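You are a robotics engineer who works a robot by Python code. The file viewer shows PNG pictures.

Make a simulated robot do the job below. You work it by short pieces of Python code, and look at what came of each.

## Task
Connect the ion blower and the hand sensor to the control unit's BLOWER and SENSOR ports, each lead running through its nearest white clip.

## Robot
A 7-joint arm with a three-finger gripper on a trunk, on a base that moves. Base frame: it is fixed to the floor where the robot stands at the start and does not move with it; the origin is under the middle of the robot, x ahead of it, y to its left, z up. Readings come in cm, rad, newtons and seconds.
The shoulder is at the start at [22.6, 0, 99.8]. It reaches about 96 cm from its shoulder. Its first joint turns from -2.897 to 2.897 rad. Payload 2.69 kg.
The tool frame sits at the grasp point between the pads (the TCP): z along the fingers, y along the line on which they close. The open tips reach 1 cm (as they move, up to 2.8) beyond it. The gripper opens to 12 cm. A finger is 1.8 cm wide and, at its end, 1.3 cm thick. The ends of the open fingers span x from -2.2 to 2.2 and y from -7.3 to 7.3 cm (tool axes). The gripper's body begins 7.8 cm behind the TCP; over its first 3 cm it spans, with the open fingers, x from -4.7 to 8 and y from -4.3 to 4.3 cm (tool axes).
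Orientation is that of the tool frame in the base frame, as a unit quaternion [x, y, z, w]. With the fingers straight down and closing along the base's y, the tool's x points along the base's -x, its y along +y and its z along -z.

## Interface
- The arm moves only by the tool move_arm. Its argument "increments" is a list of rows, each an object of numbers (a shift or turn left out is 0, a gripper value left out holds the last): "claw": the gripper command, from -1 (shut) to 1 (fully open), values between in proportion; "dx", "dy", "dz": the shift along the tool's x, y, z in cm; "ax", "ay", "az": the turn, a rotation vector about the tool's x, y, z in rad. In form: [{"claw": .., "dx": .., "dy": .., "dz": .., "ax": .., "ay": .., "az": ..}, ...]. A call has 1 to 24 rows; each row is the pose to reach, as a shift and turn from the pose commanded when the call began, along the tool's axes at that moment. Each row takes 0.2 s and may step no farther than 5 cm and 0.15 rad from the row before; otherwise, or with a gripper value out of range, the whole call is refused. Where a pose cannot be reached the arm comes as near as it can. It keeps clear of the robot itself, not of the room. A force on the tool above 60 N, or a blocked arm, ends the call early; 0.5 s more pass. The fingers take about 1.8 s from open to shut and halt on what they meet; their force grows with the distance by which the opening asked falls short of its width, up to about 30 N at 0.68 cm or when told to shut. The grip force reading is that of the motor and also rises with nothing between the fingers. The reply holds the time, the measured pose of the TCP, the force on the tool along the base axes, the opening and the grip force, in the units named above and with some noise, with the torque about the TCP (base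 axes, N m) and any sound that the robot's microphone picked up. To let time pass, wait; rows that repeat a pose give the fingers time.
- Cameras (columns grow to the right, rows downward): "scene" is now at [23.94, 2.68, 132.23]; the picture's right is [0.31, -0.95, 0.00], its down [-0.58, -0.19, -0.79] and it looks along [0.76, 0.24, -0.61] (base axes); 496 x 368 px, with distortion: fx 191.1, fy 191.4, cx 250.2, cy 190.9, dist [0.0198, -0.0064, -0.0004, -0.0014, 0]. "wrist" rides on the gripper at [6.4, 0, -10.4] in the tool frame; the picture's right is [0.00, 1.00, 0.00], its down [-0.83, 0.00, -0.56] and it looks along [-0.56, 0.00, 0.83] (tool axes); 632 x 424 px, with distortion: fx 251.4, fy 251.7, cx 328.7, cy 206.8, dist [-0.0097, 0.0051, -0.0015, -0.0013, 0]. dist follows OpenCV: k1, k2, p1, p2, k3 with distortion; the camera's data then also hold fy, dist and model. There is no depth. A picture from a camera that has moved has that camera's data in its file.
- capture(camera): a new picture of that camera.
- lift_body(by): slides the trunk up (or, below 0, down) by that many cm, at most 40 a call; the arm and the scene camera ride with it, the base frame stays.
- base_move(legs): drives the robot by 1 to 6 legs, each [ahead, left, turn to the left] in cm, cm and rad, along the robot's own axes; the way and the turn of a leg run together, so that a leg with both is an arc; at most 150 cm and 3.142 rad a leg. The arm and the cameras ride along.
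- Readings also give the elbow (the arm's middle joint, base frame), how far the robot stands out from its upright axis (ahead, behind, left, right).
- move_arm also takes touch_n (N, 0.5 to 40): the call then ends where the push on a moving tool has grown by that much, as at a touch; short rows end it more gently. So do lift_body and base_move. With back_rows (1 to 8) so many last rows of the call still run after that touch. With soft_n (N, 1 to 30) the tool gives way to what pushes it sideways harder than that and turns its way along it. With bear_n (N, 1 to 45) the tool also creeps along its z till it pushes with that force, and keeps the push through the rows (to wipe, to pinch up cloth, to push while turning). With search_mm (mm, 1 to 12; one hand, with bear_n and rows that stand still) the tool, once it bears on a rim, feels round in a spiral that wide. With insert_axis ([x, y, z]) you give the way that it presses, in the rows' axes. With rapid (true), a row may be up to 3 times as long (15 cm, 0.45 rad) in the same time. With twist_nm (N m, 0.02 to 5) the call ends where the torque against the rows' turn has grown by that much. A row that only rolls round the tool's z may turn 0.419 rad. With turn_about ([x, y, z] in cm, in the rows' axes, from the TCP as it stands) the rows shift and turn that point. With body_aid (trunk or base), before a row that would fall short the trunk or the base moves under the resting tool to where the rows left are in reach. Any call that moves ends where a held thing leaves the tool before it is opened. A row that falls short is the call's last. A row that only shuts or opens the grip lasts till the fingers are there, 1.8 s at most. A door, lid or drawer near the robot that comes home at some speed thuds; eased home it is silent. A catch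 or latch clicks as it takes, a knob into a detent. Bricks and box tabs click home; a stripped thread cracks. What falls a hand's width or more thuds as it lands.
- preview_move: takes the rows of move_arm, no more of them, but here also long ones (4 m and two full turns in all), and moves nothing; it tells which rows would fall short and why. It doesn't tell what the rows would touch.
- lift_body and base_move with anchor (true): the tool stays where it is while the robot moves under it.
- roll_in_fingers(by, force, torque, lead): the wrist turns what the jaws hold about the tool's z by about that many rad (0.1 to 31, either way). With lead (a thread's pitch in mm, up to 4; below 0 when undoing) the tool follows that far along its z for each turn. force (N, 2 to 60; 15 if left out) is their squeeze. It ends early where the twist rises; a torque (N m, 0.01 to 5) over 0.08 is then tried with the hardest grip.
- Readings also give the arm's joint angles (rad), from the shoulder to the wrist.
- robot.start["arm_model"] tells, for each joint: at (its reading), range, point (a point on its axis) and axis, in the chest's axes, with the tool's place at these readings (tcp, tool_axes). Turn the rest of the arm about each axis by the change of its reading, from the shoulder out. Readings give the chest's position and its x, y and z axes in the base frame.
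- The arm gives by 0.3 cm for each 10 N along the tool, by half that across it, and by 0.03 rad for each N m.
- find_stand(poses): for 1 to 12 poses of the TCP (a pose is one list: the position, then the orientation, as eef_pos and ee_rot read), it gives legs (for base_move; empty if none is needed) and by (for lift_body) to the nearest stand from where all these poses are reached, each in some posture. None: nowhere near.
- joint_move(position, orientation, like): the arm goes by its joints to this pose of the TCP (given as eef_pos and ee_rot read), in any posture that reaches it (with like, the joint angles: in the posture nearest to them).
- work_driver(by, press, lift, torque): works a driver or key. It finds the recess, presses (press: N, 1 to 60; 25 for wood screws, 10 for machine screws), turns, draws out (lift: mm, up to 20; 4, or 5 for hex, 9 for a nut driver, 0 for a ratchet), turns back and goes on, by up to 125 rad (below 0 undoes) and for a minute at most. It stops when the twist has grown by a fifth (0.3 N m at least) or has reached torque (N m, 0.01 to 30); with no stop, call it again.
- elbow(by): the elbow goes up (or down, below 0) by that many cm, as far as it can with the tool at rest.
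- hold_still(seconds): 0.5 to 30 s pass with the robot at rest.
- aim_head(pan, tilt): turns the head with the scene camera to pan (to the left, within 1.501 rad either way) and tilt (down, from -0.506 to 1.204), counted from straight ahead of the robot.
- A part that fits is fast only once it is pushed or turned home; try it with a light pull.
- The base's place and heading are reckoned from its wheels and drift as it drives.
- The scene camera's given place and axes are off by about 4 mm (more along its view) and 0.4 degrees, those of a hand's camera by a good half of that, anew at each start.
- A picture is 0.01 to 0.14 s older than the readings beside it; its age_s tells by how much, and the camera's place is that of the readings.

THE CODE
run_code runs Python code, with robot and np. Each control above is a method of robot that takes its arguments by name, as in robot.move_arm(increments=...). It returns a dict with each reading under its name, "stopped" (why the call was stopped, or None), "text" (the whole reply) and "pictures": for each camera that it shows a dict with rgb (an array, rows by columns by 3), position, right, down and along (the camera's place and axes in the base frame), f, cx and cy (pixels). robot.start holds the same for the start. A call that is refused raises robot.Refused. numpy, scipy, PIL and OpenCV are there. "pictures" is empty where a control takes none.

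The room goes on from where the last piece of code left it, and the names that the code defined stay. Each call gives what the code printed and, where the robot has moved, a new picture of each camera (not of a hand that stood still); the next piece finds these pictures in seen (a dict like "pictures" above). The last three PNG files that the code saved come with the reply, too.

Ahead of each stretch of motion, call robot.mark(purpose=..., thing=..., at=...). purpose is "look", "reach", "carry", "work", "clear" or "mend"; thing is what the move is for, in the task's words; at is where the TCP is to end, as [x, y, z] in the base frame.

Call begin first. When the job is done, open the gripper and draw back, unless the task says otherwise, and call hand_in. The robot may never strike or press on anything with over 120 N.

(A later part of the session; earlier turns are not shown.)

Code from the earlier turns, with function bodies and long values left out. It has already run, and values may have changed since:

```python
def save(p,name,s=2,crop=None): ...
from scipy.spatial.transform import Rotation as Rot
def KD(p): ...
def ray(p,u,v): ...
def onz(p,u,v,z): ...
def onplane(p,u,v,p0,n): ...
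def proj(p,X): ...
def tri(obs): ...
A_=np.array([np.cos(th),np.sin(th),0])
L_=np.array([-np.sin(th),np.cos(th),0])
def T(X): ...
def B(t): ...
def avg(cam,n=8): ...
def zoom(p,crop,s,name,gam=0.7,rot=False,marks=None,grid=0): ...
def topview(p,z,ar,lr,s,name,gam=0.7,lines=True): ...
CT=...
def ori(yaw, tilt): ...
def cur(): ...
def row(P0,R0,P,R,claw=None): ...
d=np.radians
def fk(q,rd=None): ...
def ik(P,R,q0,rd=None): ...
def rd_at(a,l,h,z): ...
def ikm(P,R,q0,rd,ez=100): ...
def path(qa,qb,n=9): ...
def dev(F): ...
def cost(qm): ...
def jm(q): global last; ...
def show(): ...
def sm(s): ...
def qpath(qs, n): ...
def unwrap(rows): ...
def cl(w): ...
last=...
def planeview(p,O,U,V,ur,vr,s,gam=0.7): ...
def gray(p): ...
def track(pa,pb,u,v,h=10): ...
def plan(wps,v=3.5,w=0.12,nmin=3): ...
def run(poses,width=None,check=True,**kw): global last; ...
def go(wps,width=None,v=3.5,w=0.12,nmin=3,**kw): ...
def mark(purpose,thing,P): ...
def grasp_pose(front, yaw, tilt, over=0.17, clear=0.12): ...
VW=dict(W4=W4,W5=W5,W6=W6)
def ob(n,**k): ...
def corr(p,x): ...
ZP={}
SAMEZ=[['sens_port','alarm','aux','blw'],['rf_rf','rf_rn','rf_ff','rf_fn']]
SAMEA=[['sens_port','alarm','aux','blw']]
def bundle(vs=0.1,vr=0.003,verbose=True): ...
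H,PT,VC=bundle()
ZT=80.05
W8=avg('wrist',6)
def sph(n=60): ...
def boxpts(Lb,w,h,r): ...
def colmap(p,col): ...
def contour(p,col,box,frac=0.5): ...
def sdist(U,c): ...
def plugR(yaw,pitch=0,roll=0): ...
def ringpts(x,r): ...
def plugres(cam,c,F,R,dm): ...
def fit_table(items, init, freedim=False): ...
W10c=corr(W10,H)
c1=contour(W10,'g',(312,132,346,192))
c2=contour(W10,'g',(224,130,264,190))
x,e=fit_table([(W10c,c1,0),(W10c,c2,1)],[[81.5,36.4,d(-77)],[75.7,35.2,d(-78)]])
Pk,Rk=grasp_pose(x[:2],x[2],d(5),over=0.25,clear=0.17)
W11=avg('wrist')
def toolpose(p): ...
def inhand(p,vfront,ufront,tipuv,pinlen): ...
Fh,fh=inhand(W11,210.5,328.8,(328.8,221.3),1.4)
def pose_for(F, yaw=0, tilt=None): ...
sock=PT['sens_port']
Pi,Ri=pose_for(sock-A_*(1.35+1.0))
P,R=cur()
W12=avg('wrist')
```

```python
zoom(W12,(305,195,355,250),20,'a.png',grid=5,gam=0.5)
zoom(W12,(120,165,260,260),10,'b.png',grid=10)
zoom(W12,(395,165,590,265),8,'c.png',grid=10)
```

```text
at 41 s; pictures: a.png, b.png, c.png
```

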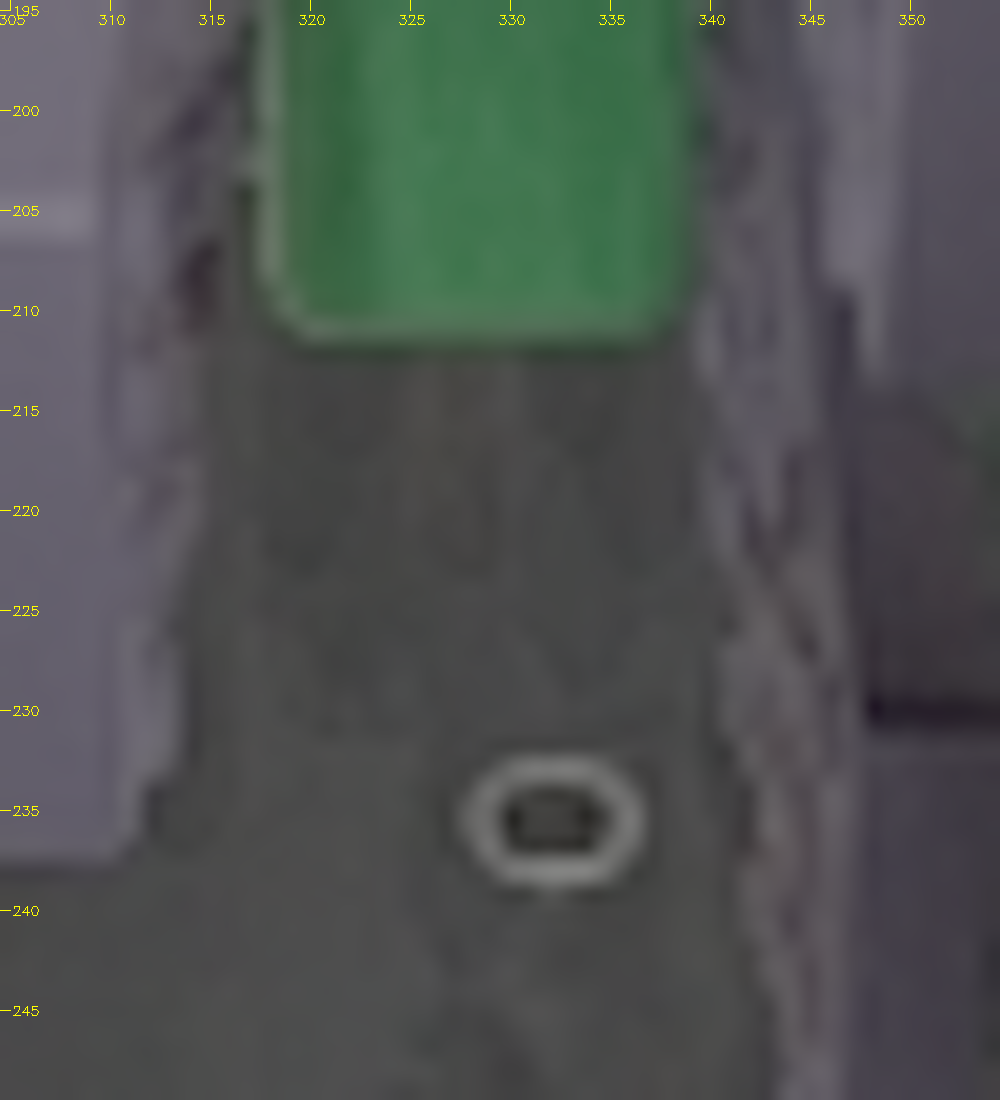

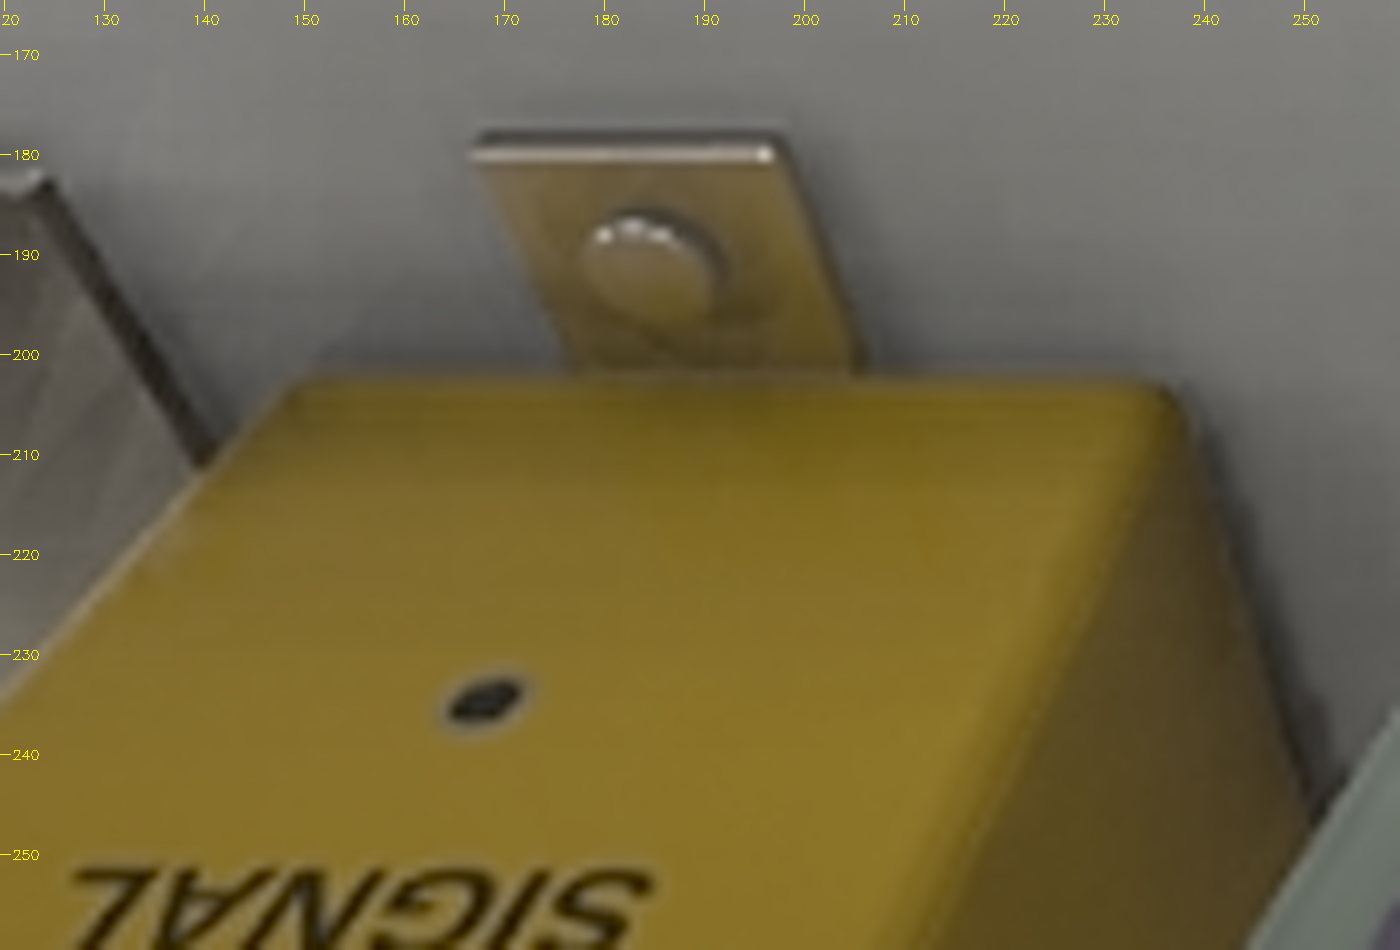

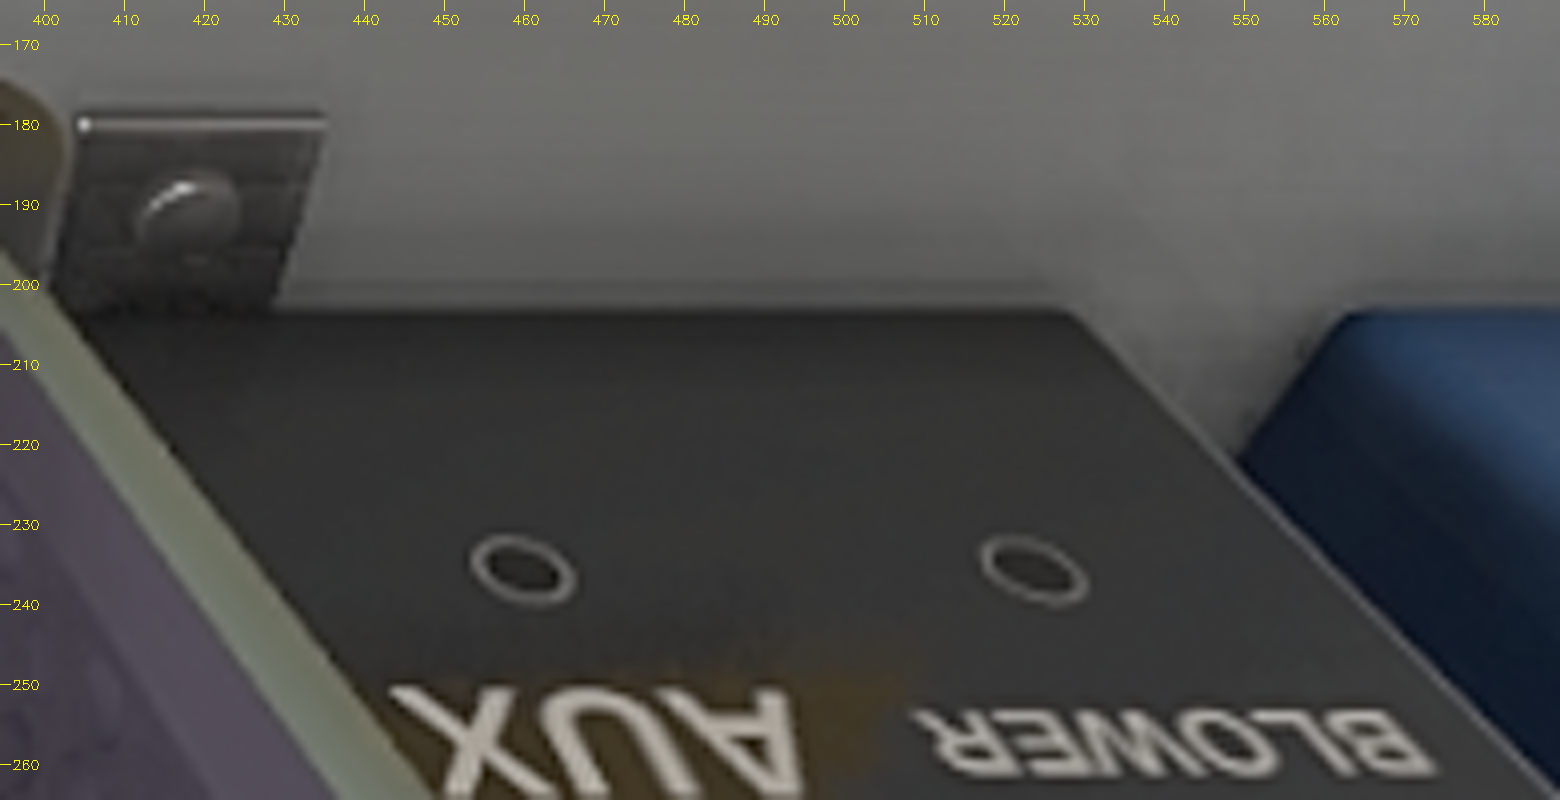

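```python
VW['W12']=W12
ob('sens_port',W12=(332.1,235.5));ob('aux',W12=(459.9,235.7));ob('blw',W12=(523.6,235.8));ob('signal',W5=(68.05,40.9),W12=(168.0,234.8))
ob('tab1',W12=(166.3,179.7));ob('tab2',W12=(197.2,179.7));ob('sens_bl',W12=(237,203));ob('cu_bl',W12=(528.5,203.5));ob('cu_tr',W12=(284,308.5))
ob('ctab1',W5=(181.7,189),W6=(196.8,277.6),W7=(183,305.7),W12=(404,179.7));ob('ctab2',W5=(184.8,202.5),W6=(205.8,290.8),W7=(193,319),W12=(435.5,179.7))
ZP['ctab1']=ZP['ctab2']=(0.15,0.08);SAMEZ[0].append('signal');SAMEZ.append(['tab1','tab2','ctab1','ctab2']);SAMEA.append(['tab1','tab2','ctab1','ctab2']);SAMEA[0].append('signal')
H,PT,VC=bundle()
CC=corr(CT,H)
def truepose(k):
    c=corr(VW[k],H+VC[k]);M=np.stack([c['right'],c['down'],c['along']],1);Mt=np.stack([CC['right'],CC['down'],CC['along']],1)
    R=Rot.from_matrix(M@Mt.T).as_matrix();return c['position']-R@CC['position'],R
Fh,fh=inhand(W11,211.0,328.6,(328.2,222),1.4)
Pt,Rt=truepose('W12');print('true',T(Pt),'read',T(toolpose(W12)[0]),T(cur()[0]))
tip=Pt+Rt@(Fh+1.38*fh);print('tip',T(tip),'dir',T(Rt@fh),'socket',T(PT['sens_port']),'tip px',proj(CC,Fh+1.38*fh))
```

```text
rms 0.6265239388329146 h [-0.02 -0.09 -0.15] [-0.12 -0.11 -0.01] sd [0.04 0.05 0.08] [0.13 0.15 0.11] dz [-0.12 -0.01] table 79.9841346396176
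  W4 [0.01 0.01 0.04] [ 0.05  0.14 -0.02]
  W5 [ 0.02 -0.02  0.01] [-0.14 -0.08  0.1 ]
  W6 [-0.01  0.12 -0.09] [-0.09 -0.06 -0.23]
  W7 [-0.06  0.01  0.05] [-0.02 -0.04  0.1 ]
  W12 [-0.06 -0.02 -0.14] [ 0.06 -0.11  0.2 ]
  sens_port [100.42  69.62  83.88] [0.11 0.08 0.09]
  alarm [100.41  74.01  83.88] [0.12 0.09 0.09]
  aux [100.4   78.43  83.87] [0.12 0.09 0.09]
  blw [100.39  82.85  83.87] [0.13 0.11 0.09]
  cu_br [100.59  66.92  80.03] [0.13 0.08 0.1 ]
  cu_bl [100.56  85.59  80.06] [0.15 0.13 0.11]
  cu_tr [100.74  67.    89.07] [0.11 0.07 0.09]
  rf_rf [82.93 61.41 81.08] [0.07 0.07 0.11]
  rf_ff [83.3  64.11 81.09] [0.07 0.08 0.11]
  rf_fn [82.08 64.26 81.09] [0.06 0.08 0.11]
  rf_rn [81.71 61.56 81.08] [0.06 0.07 0.11]
  cb_nr [85.85 63.03 80.1 ] [0.08 0.08 0.11]
  cb_nl [85.81 65.24 80.1 ] [0.08 0.08 0.11]
  lipn_l [86.6  65.14 81.82] [0.09 0.08 0.14]
  lipf_l [88.48 65.08 81.92] [0.09 0.08 0.14]
  tab1 [98.29 57.08 80.1 ] [0.09 0.08 0.1 ]
  tab2 [98.32 59.43 80.11] [0.1  0.08 0.1 ]
  sens_bl [100.63  61.86  80.04] [0.11 0.08 0.1 ]
  cb_fr [89.08 63.07 80.15] [0.09 0.08 0.12]
  signal [100.42  58.25  83.88] [0.1  0.08 0.09]
  ctab1 [98.22 75.   80.08] [0.11 0.09 0.1 ]
  ctab2 [98.29 77.39 80.1 ] [0.12 0.09 0.1 ]
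front [-2.28 -0.02  2.73] tip seen [-3.61 -0.04  2.77] pin 1.3313453500312304 lead over finger 0.07309705569513707 tilt 5.145832414857743
true [95.4  69.42 86.2 ] read [95.51 69.51 86.11] [95.46 69.54 86.26]
tip [99.3  69.36 83.68] dir [ 1.   -0.01  0.  ] socket [100.42  69.62  83.88] tip px [[328.52 221.74]]
at 41 s; pictures: none, as the robot has not moved
```

```python
def rel(ds,width=0,dR=None,**kw):
    # ds: shifts in table axes from the commanded pose
    P0,R0=cur()
    run([(P0+B(x),R0 if dR is None else dR@R0) for x in ds],width,**kw)
mark("work","green lead's plug into the SENSOR port",pose_for(PT['sens_port'])[0])
dl,dz=0.26,0.2
rel([(0.15,dl*.5,dz*.5),(0.35,dl,dz),(0.55,dl,dz)]+[(a,dl,dz) for a in np.arange(0.7,1.76,0.15)],touch_n=4)
W13=avg('wrist');zoom(W13,(305,195,355,250),20,'a.png',grid=5,gam=0.5);print(T(toolpose(W13)[0]))
```

```text
t 43.4 stop stopped in row 10: the force on the tool changed by as much as was asked; the commanded pose now lies on the row's line, as far along as the tool got TCP [96.65 69.86 86.36] z [ 0.09 -0.01 -1.  ] x [-1.    0.   -0.09] F [ 0.25 -0.45 -0.8 ] w 1.31 gf 30.1 
  q [1.1, 1.778, -1.503, 1.658, 1.7, -1.587, 1.141] elbow [ 76.67  38.69 107.52]
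  >> joints allow a turn about the tool's z of: [1.92, -4.014]
  >> stopped in row 10: the force on the tool changed by as much as was asked; the commanded pose now lies on the row's line, as far along as the tool got
[96.69 69.85 86.38]
at 43 s; pictures: scene, wrist, a.png
```

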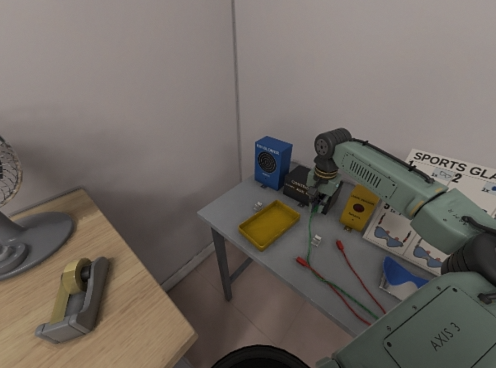

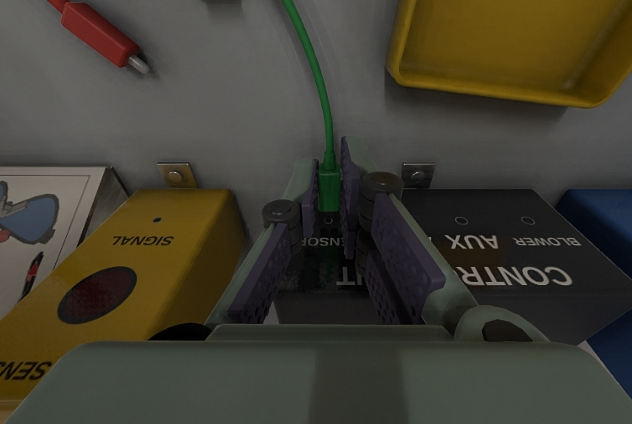

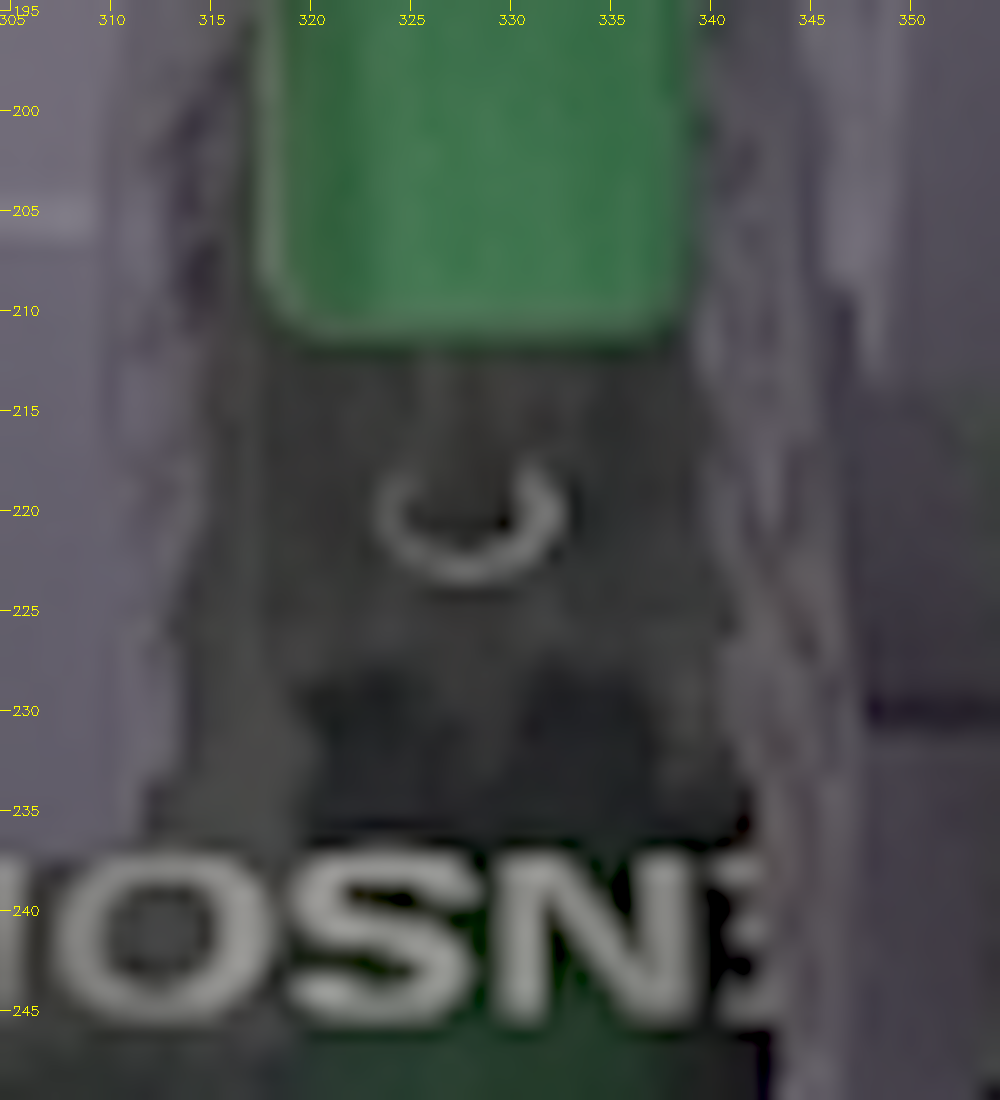

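```python
def press(n=15,search=3,rows=3):
    global last
    P0,R0=cur();ax=R0.T@A_
    kw=dict(search_mm=search) if search else {}
    last=robot.move_arm(increments=[dict(claw=-1)]*rows,bear_n=n,insert_axis=[float(x) for x in ax],**kw);show();print('moved',T(cur()[0]-P0))
press()
W14=avg('wrist');zoom(W14,(295,185,365,250),15,'a.png',grid=5,gam=0.5);print(T(toolpose(W14)[0]))
```

```text
t 58.1 stop stopped in row 3: it sank and bears again, or is held from two sides; the commanded pose is now the measured one TCP [98.01 69.79 86.64] z [ 0.02  0.01 -1.  ] x [-1.    0.   -0.02] F [-4.29 -2.33  0.6 ] w 1.31 gf 29.5 
  q [1.059, 1.738, -1.475, 1.545, 1.721, -1.649, 1.072] elbow [ 77.45  39.95 105.91]
  >> mean force: [-7.11, 2.11, -0.4]
  >> joints allow a turn about the tool's z of: [2.094, -4.014]
  >> the tool went since the first touch: [0.68, -0.28, 0.2]
  >> heard: snap
  >> stopped in row 3: it sank and bears again, or is held from two sides; the commanded pose is now the measured one
moved [ 1.36 -0.07  0.28]
[97.9  69.77 86.6 ]
at 58 s; pictures: scene, wrist, a.png
```

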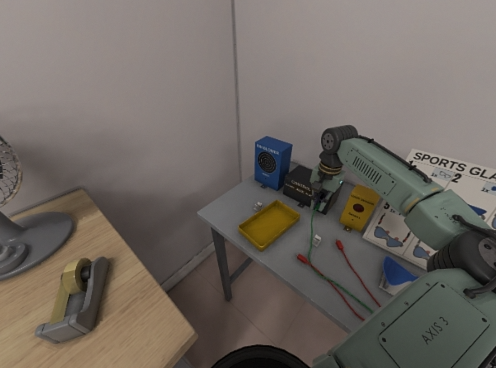

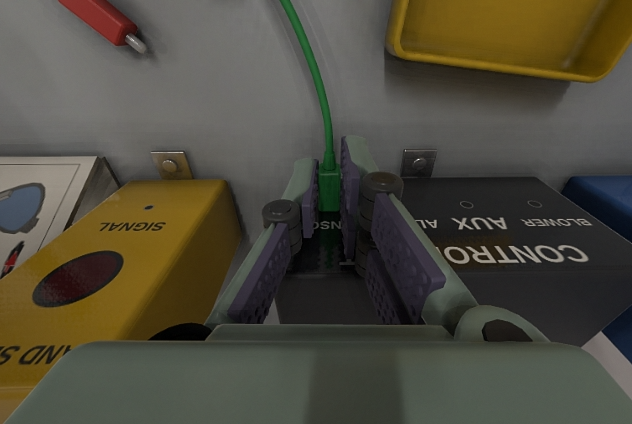

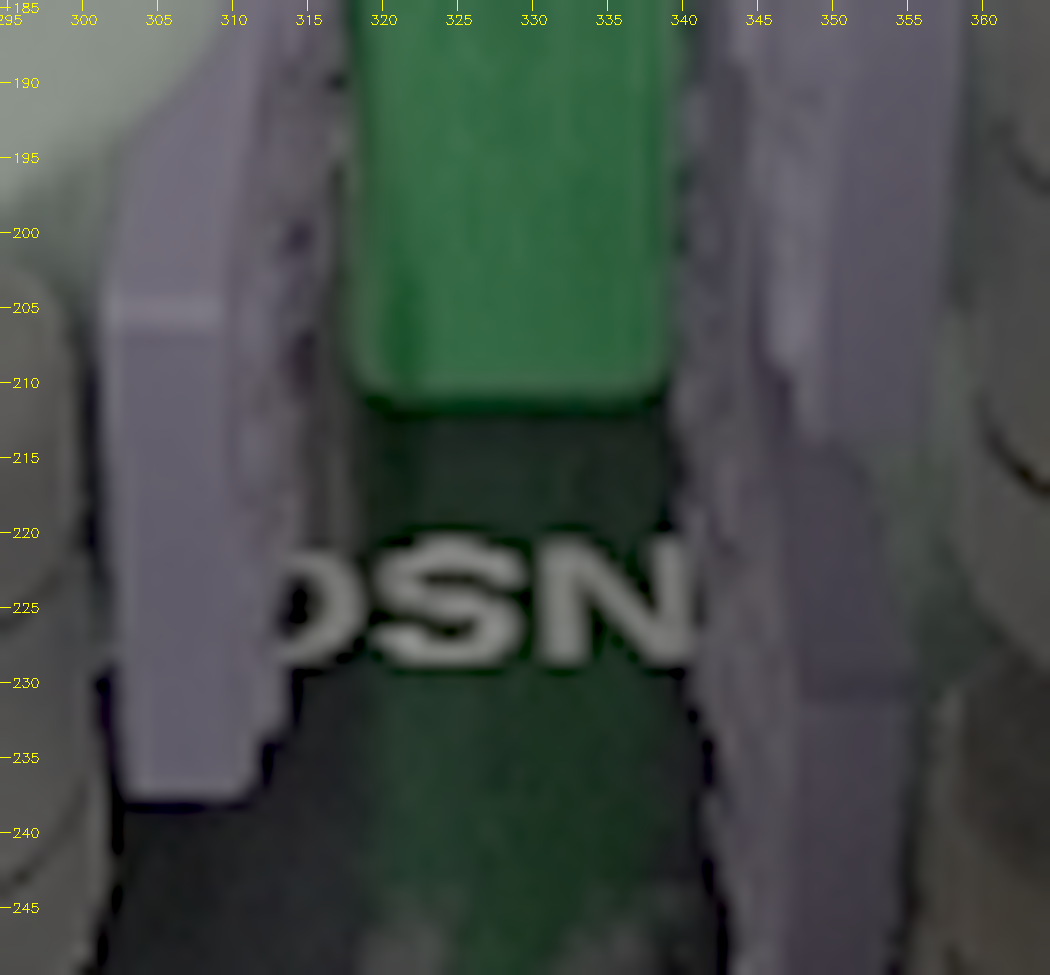

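```python
rel([(-0.05*i,0,0) for i in range(1,5)]+[(-0.2,0,0)]*2)
W15=avg('wrist',4);zoom(W15,(295,185,365,250),15,'a.png',grid=5,gam=0.5);print(T(toolpose(W15)[0]),last['wrist_torque'])
```

```text
t 59.5 stop None TCP [98.   69.79 86.62] z [ 0.03  0.01 -1.  ] x [-1.   -0.   -0.03] F [ 1.63 -1.79  1.5 ] w 1.31 gf 29.9 
  q [1.063, 1.738, -1.475, 1.552, 1.716, -1.644, 1.077] elbow [ 77.01  39.56 106.29]
  >> mean force: [1.15, -1.73, 2.18]
  >> joints allow a turn about the tool's z of: [2.094, -4.014]
[98.03 69.7  86.59] [-0.14, -0.2, 0.02]
at 59 s; pictures: scene, wrist, a.png
```

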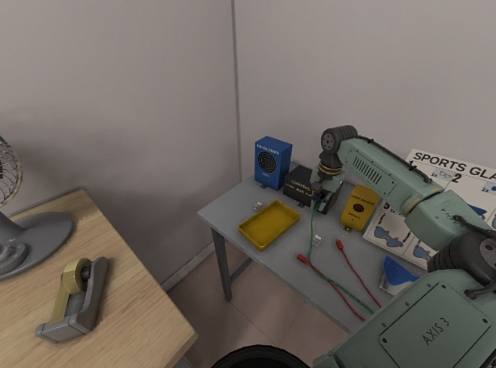

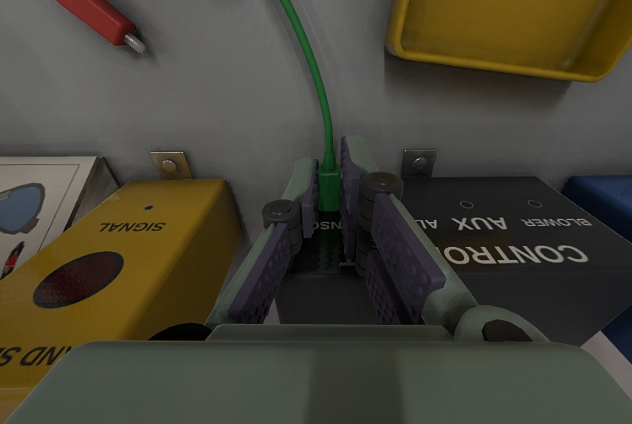

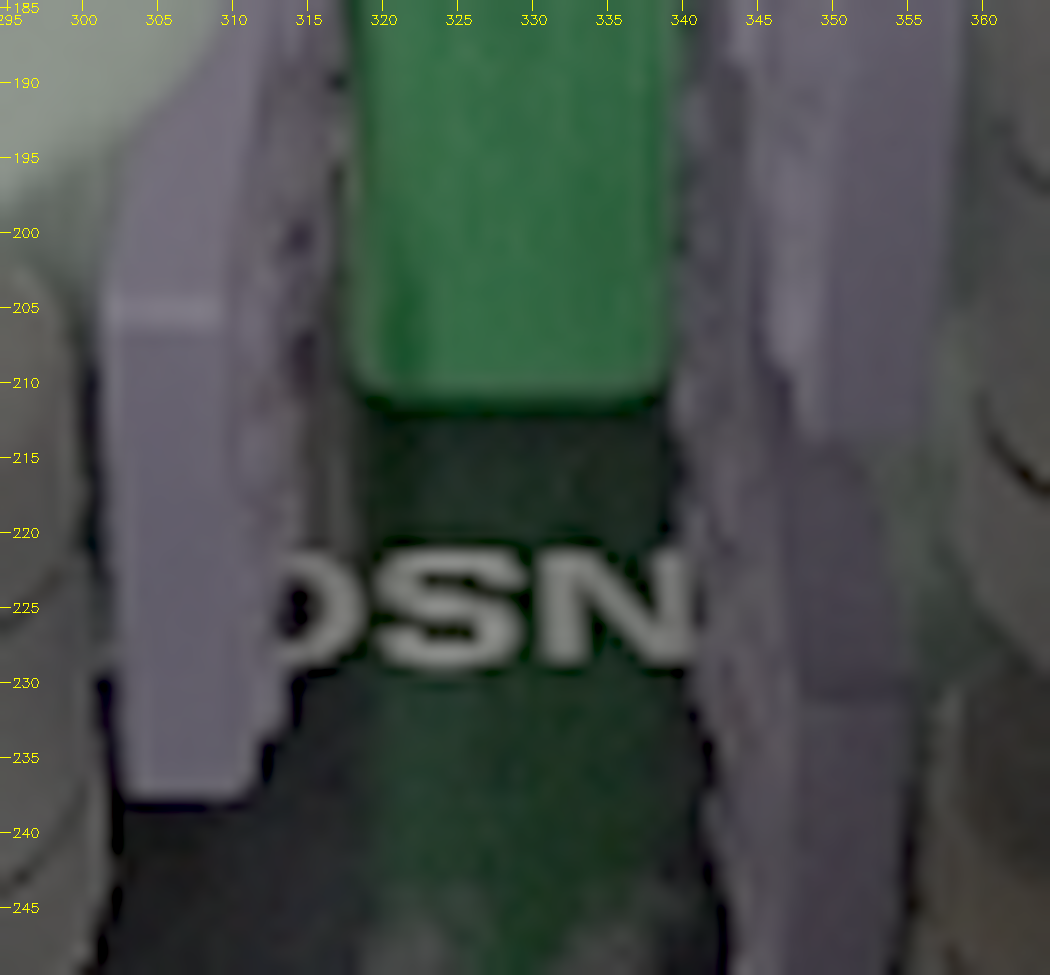

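```python
rel([(-0.06,0,0)]+[(-0.11,0,0)]*3)
W15=avg('wrist',4);zoom(W15,(295,185,365,250),12,'a.png',grid=5,gam=0.5)
S15=avg('scene');topview(S15,80.4,(66,102),(30,100),21,'b.png')
```

```text
t 60.3 stop None TCP [97.99 69.79 86.62] z [ 0.03  0.01 -1.  ] x [-1.    0.   -0.03] F [ 5.22 -0.21  2.2 ] w 1.31 gf 30.0 
  q [1.066, 1.738, -1.473, 1.557, 1.714, -1.642, 1.079] elbow [ 77.41  39.78 105.94]
  >> mean force: [3.92, -1.71, 2.06]
  >> joints allow a turn about the tool's z of: [2.094, -4.014]
at 60 s; pictures: scene, wrist, a.png, b.png
```

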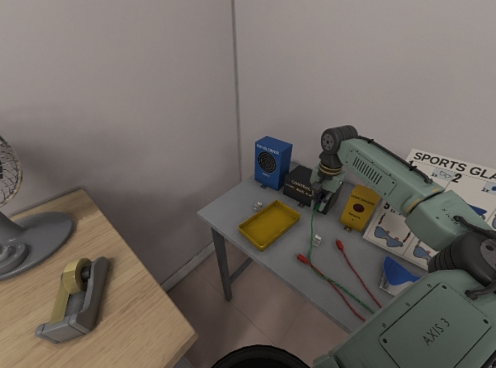

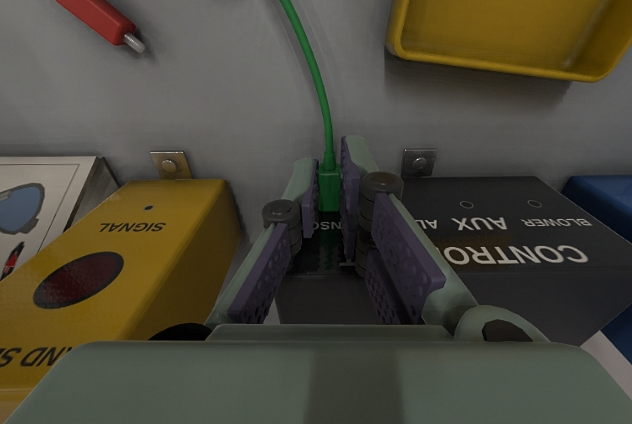

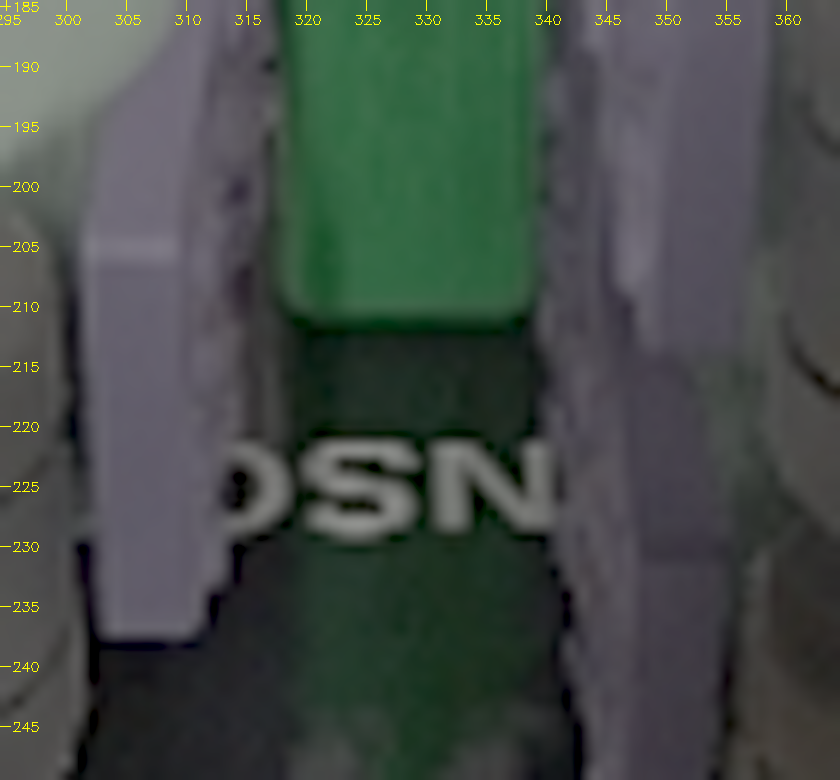

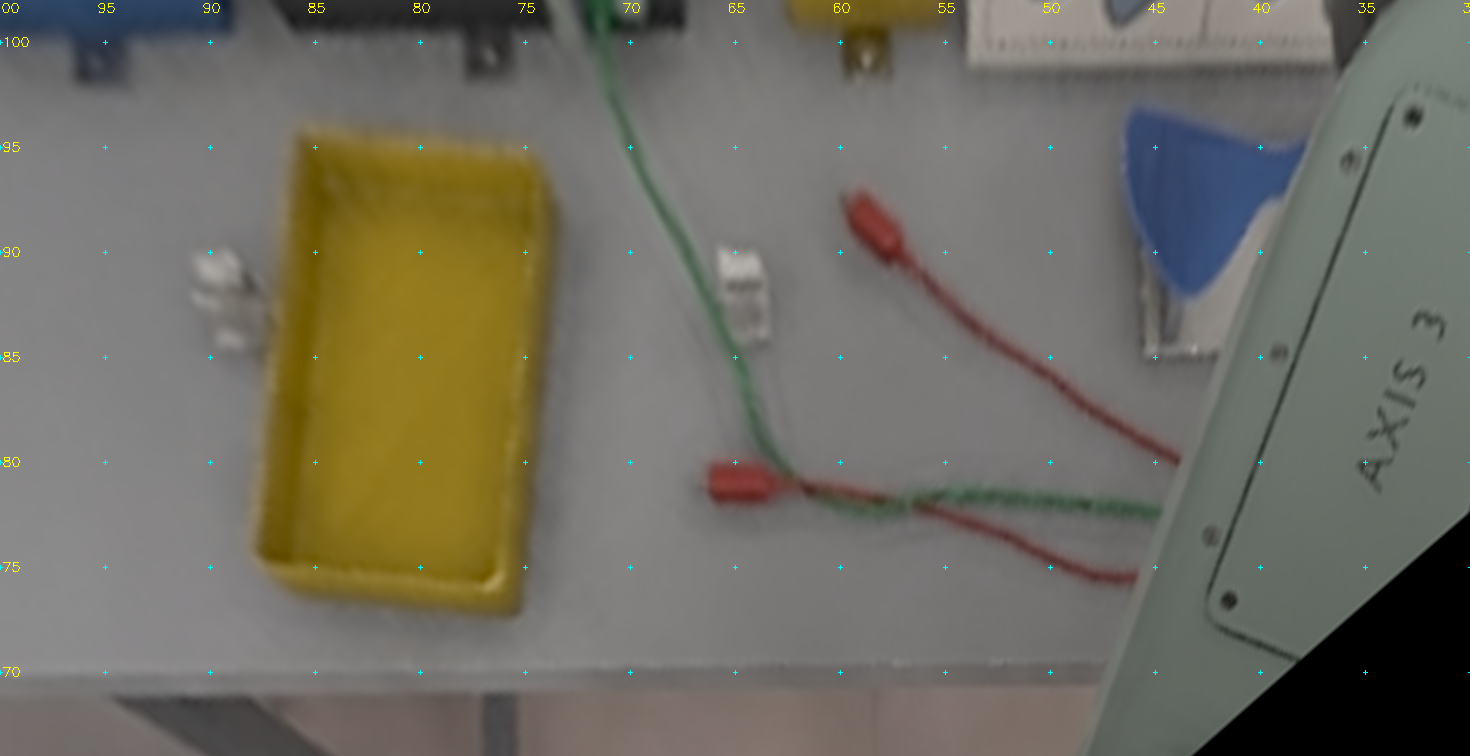

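```python
P,R=cur()
mark("clear","green lead's plug in the SENSOR port",P+B([-1,0,4]))
run([(P,R)],width=2.6)
Pk,Rk=grasp_pose((78.6,65.9),d(90),d(5),over=0.3,clear=0.3)
mark("reach","red lead's near plug",Pk)
P,R=cur()
go([(P+B([-1.0,0,2.5]),ori(0,d(4))),(B([90,67,92]),ori(d(30),d(5))),(Pk+B([1,0,6.5]),ori(d(80),d(5))),(Pk+[0,0,4.0],Rk)],width=2.6,v=3,w=0.13)
W16=avg('wrist');zoom(W16,(200,0,460,230),5,'a.png',grid=10)
S16=avg('scene');topview(S16,80.4,(66,102),(28,76),29,'b.png')
```

```text
t 61.5 stop None TCP [97.98 69.78 86.61] z [ 0.03  0.01 -1.  ] x [-1.    0.   -0.03] F [ 1.14  0.05 -0.1 ] w 2.65 gf 0.1 
  q [1.066, 1.738, -1.473, 1.559, 1.712, -1.642, 1.079] elbow [ 77.22  39.78 105.94]
  >> mean force: [0.54, -0.36, -0.13]
  >> joints allow a turn about the tool's z of: [2.094, -4.014]
t 65.2 stop None TCP [78.42 63.23 87.56] z [-0.01  0.09 -1.  ] x [ 0.   -1.   -0.09] F [0.35 0.22 0.3 ] w 2.65 gf 0.1 
  q [1.47, 1.597, -1.244, 2.265, 1.831, -1.716, -0.168] elbow [ 69.23  27.63 102.09]
  >> joints allow a turn about the tool's z of: [2.618, -2.793]
at 65 s; pictures: scene, wrist, a.png, b.png
```

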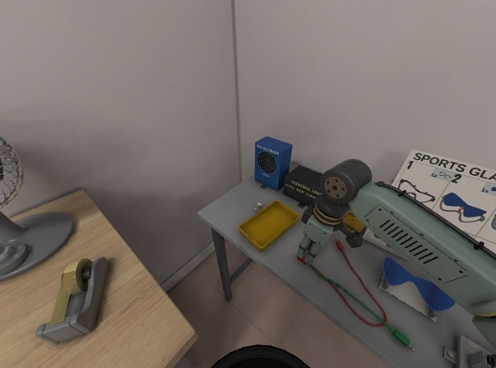

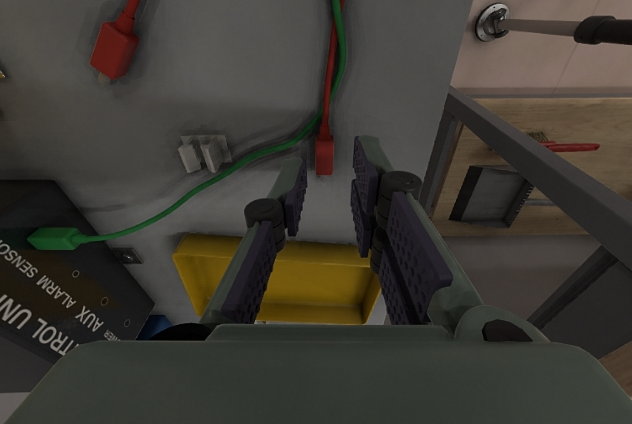

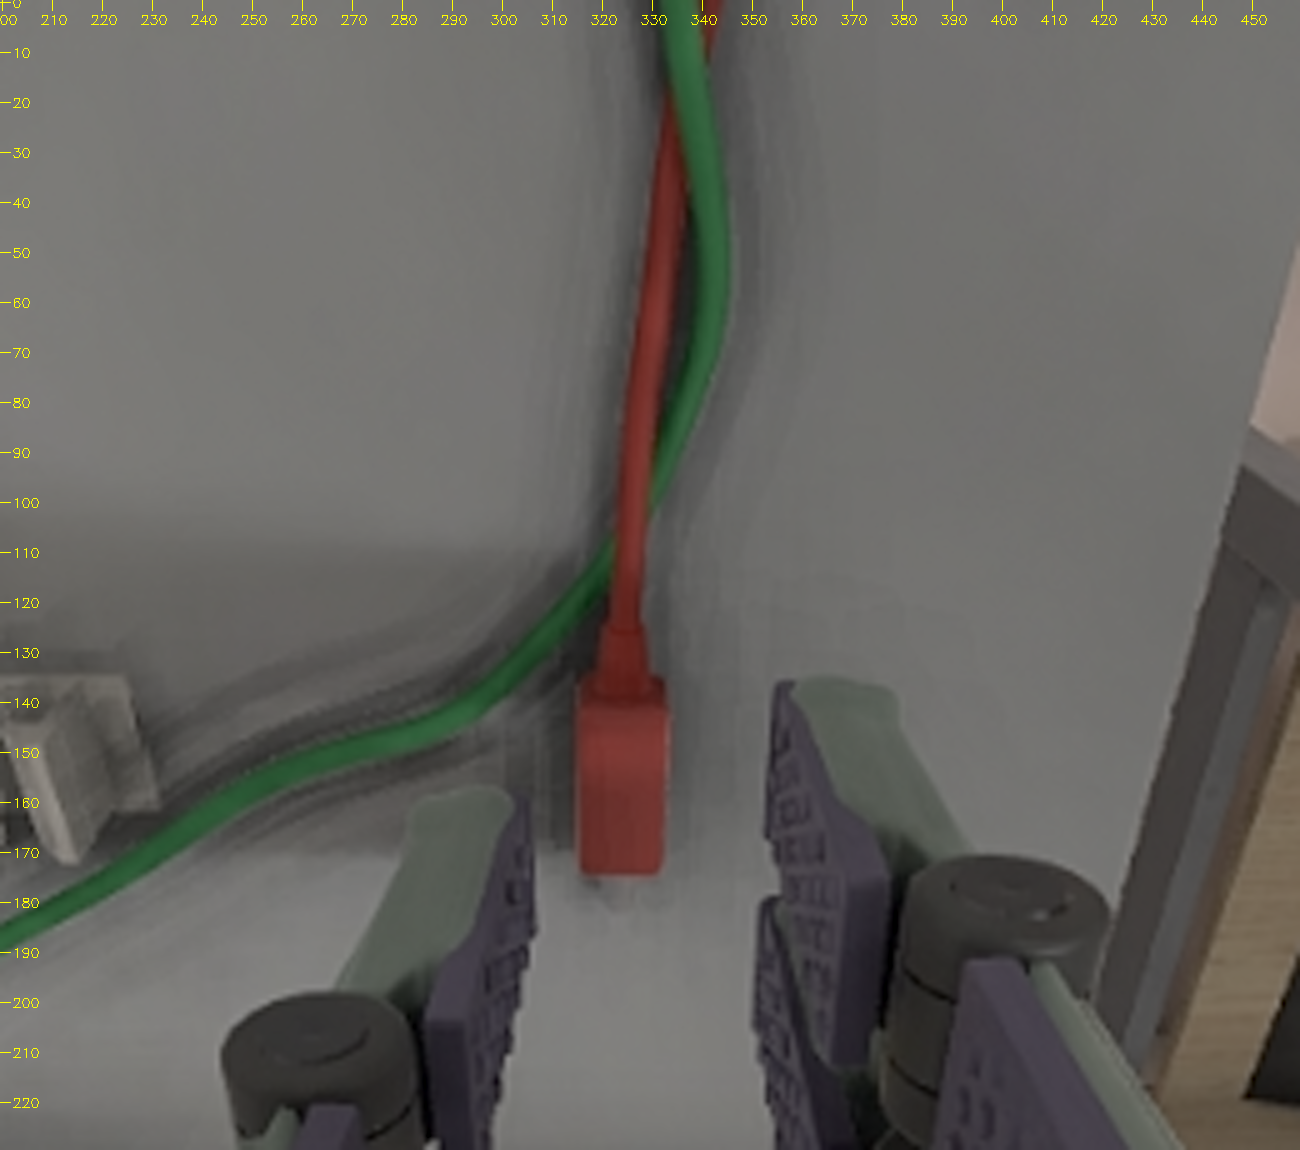

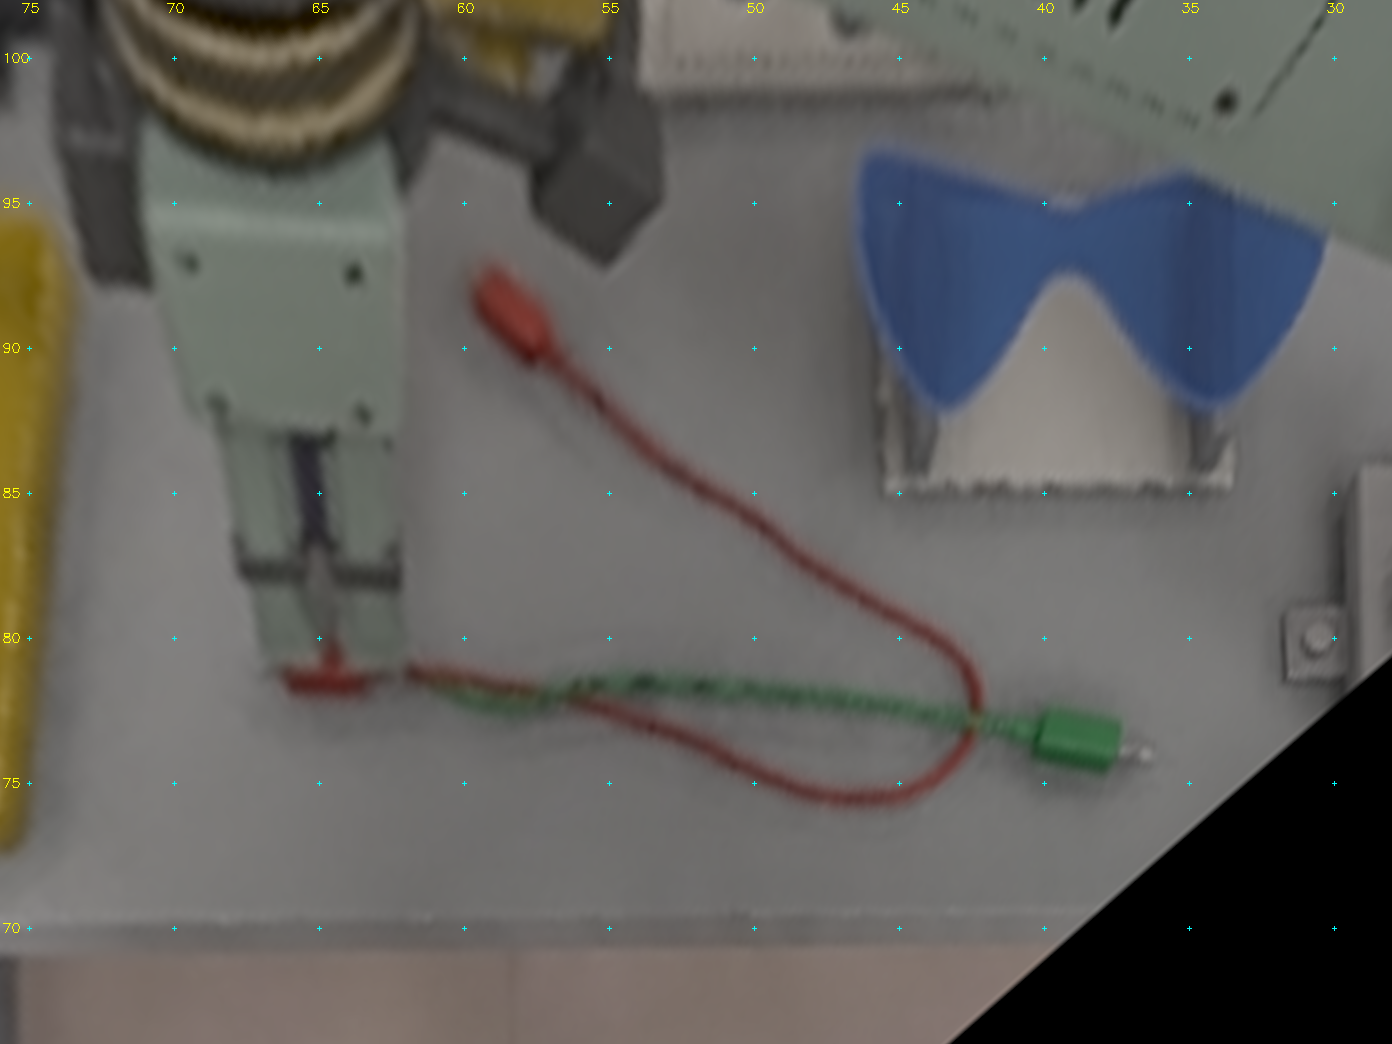

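```python
W16c=corr(W16,H)
c=contour(W16,'r',(310,124,340,180));x,e=fit_table([(W16c,c,0)],[[78.8,65.9,d(90)]]);print(x[:2],np.degrees(x[2]),e)
for uv in[(322,112),(310,124),(296,139),(280,147),(260,153)]: print(T(onz(W16c,*uv,ZT+.2)))
zoom(S16,(360,295,425,355),16,'a.png',grid=10)
zoom(W16,(10,205,130,275),10,'b.png',grid=10)
```

```text
[78.76 65.8 ] 88.67096679127351 0.2714026284435737
[78.84 61.42 80.25]
[79.68 62.25 80.25]
[80.74 63.35 80.25]
[81.97 63.98 80.25]
[83.53 64.47 80.25]
at 65 s; pictures: a.png, b.png
```

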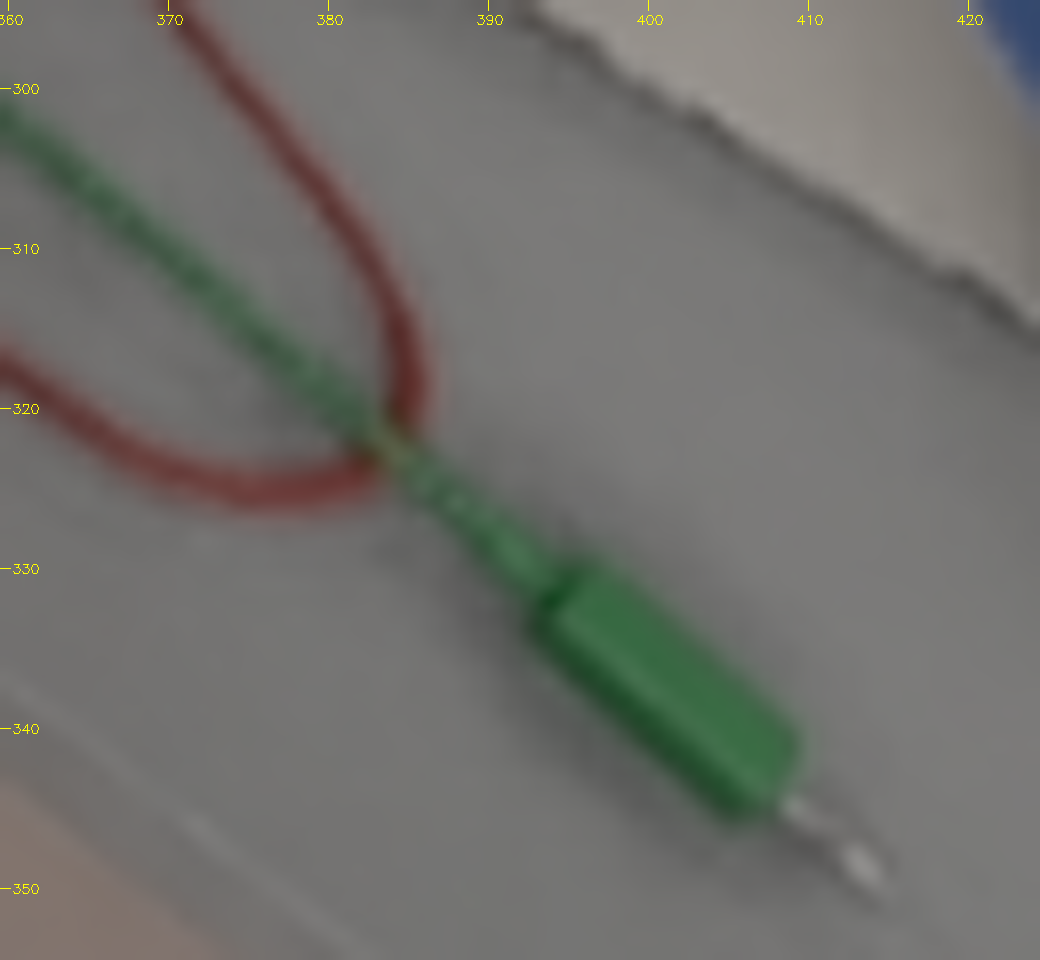

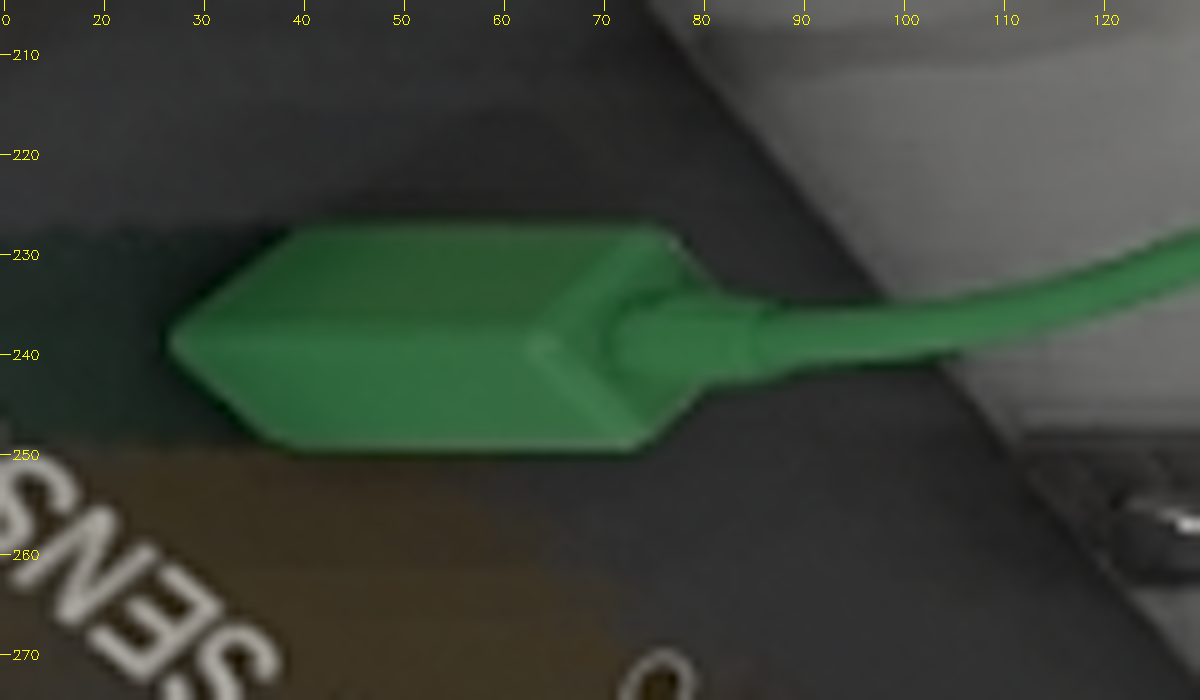

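```python
Pk,Rk=grasp_pose(x[:2],x[2],d(5),over=0.28,clear=0.33)
last['eef_pos']=list(toolpose(W16)[0])
go([(Pk,Rk)],width=2.2,v=1.1,touch_n=4)
W17=avg('wrist',4);zoom(W17,(260,110,400,240),8,'a.png',grid=10)
P,R=toolpose(W17);print(T(P),T(Pk))
c=contour(W17,'r',(312,152,345,220));x2,e=fit_table([(corr(W17,H),c,0)],[x]);print(x2[:2],np.degrees(x2[2]),e,'lead',(B([x2[0],x2[1],0])-(P+R@[-2.2,0,2.8]))@L_)
```

```text
t 67.4 stop None TCP [78.72 63.15 83.32] z [ 0.    0.09 -1.  ] x [-0.02 -1.   -0.09] F [-0.16 -0.16 -0.7 ] w 2.24 gf 0.0 
  q [1.489, 1.55, -1.351, 2.302, 1.717, -1.662, -0.15] elbow [68.83 27.05 99.99]
  >> joints allow a turn about the tool's z of: [3.142, -2.793]
[78.68 63.1  83.27] [78.7  63.09 83.36]
[78.77 65.73] 88.35411545794406 0.2954845522101085 lead 0.18246636928450596
at 67 s; pictures: scene, wrist, a.png
```

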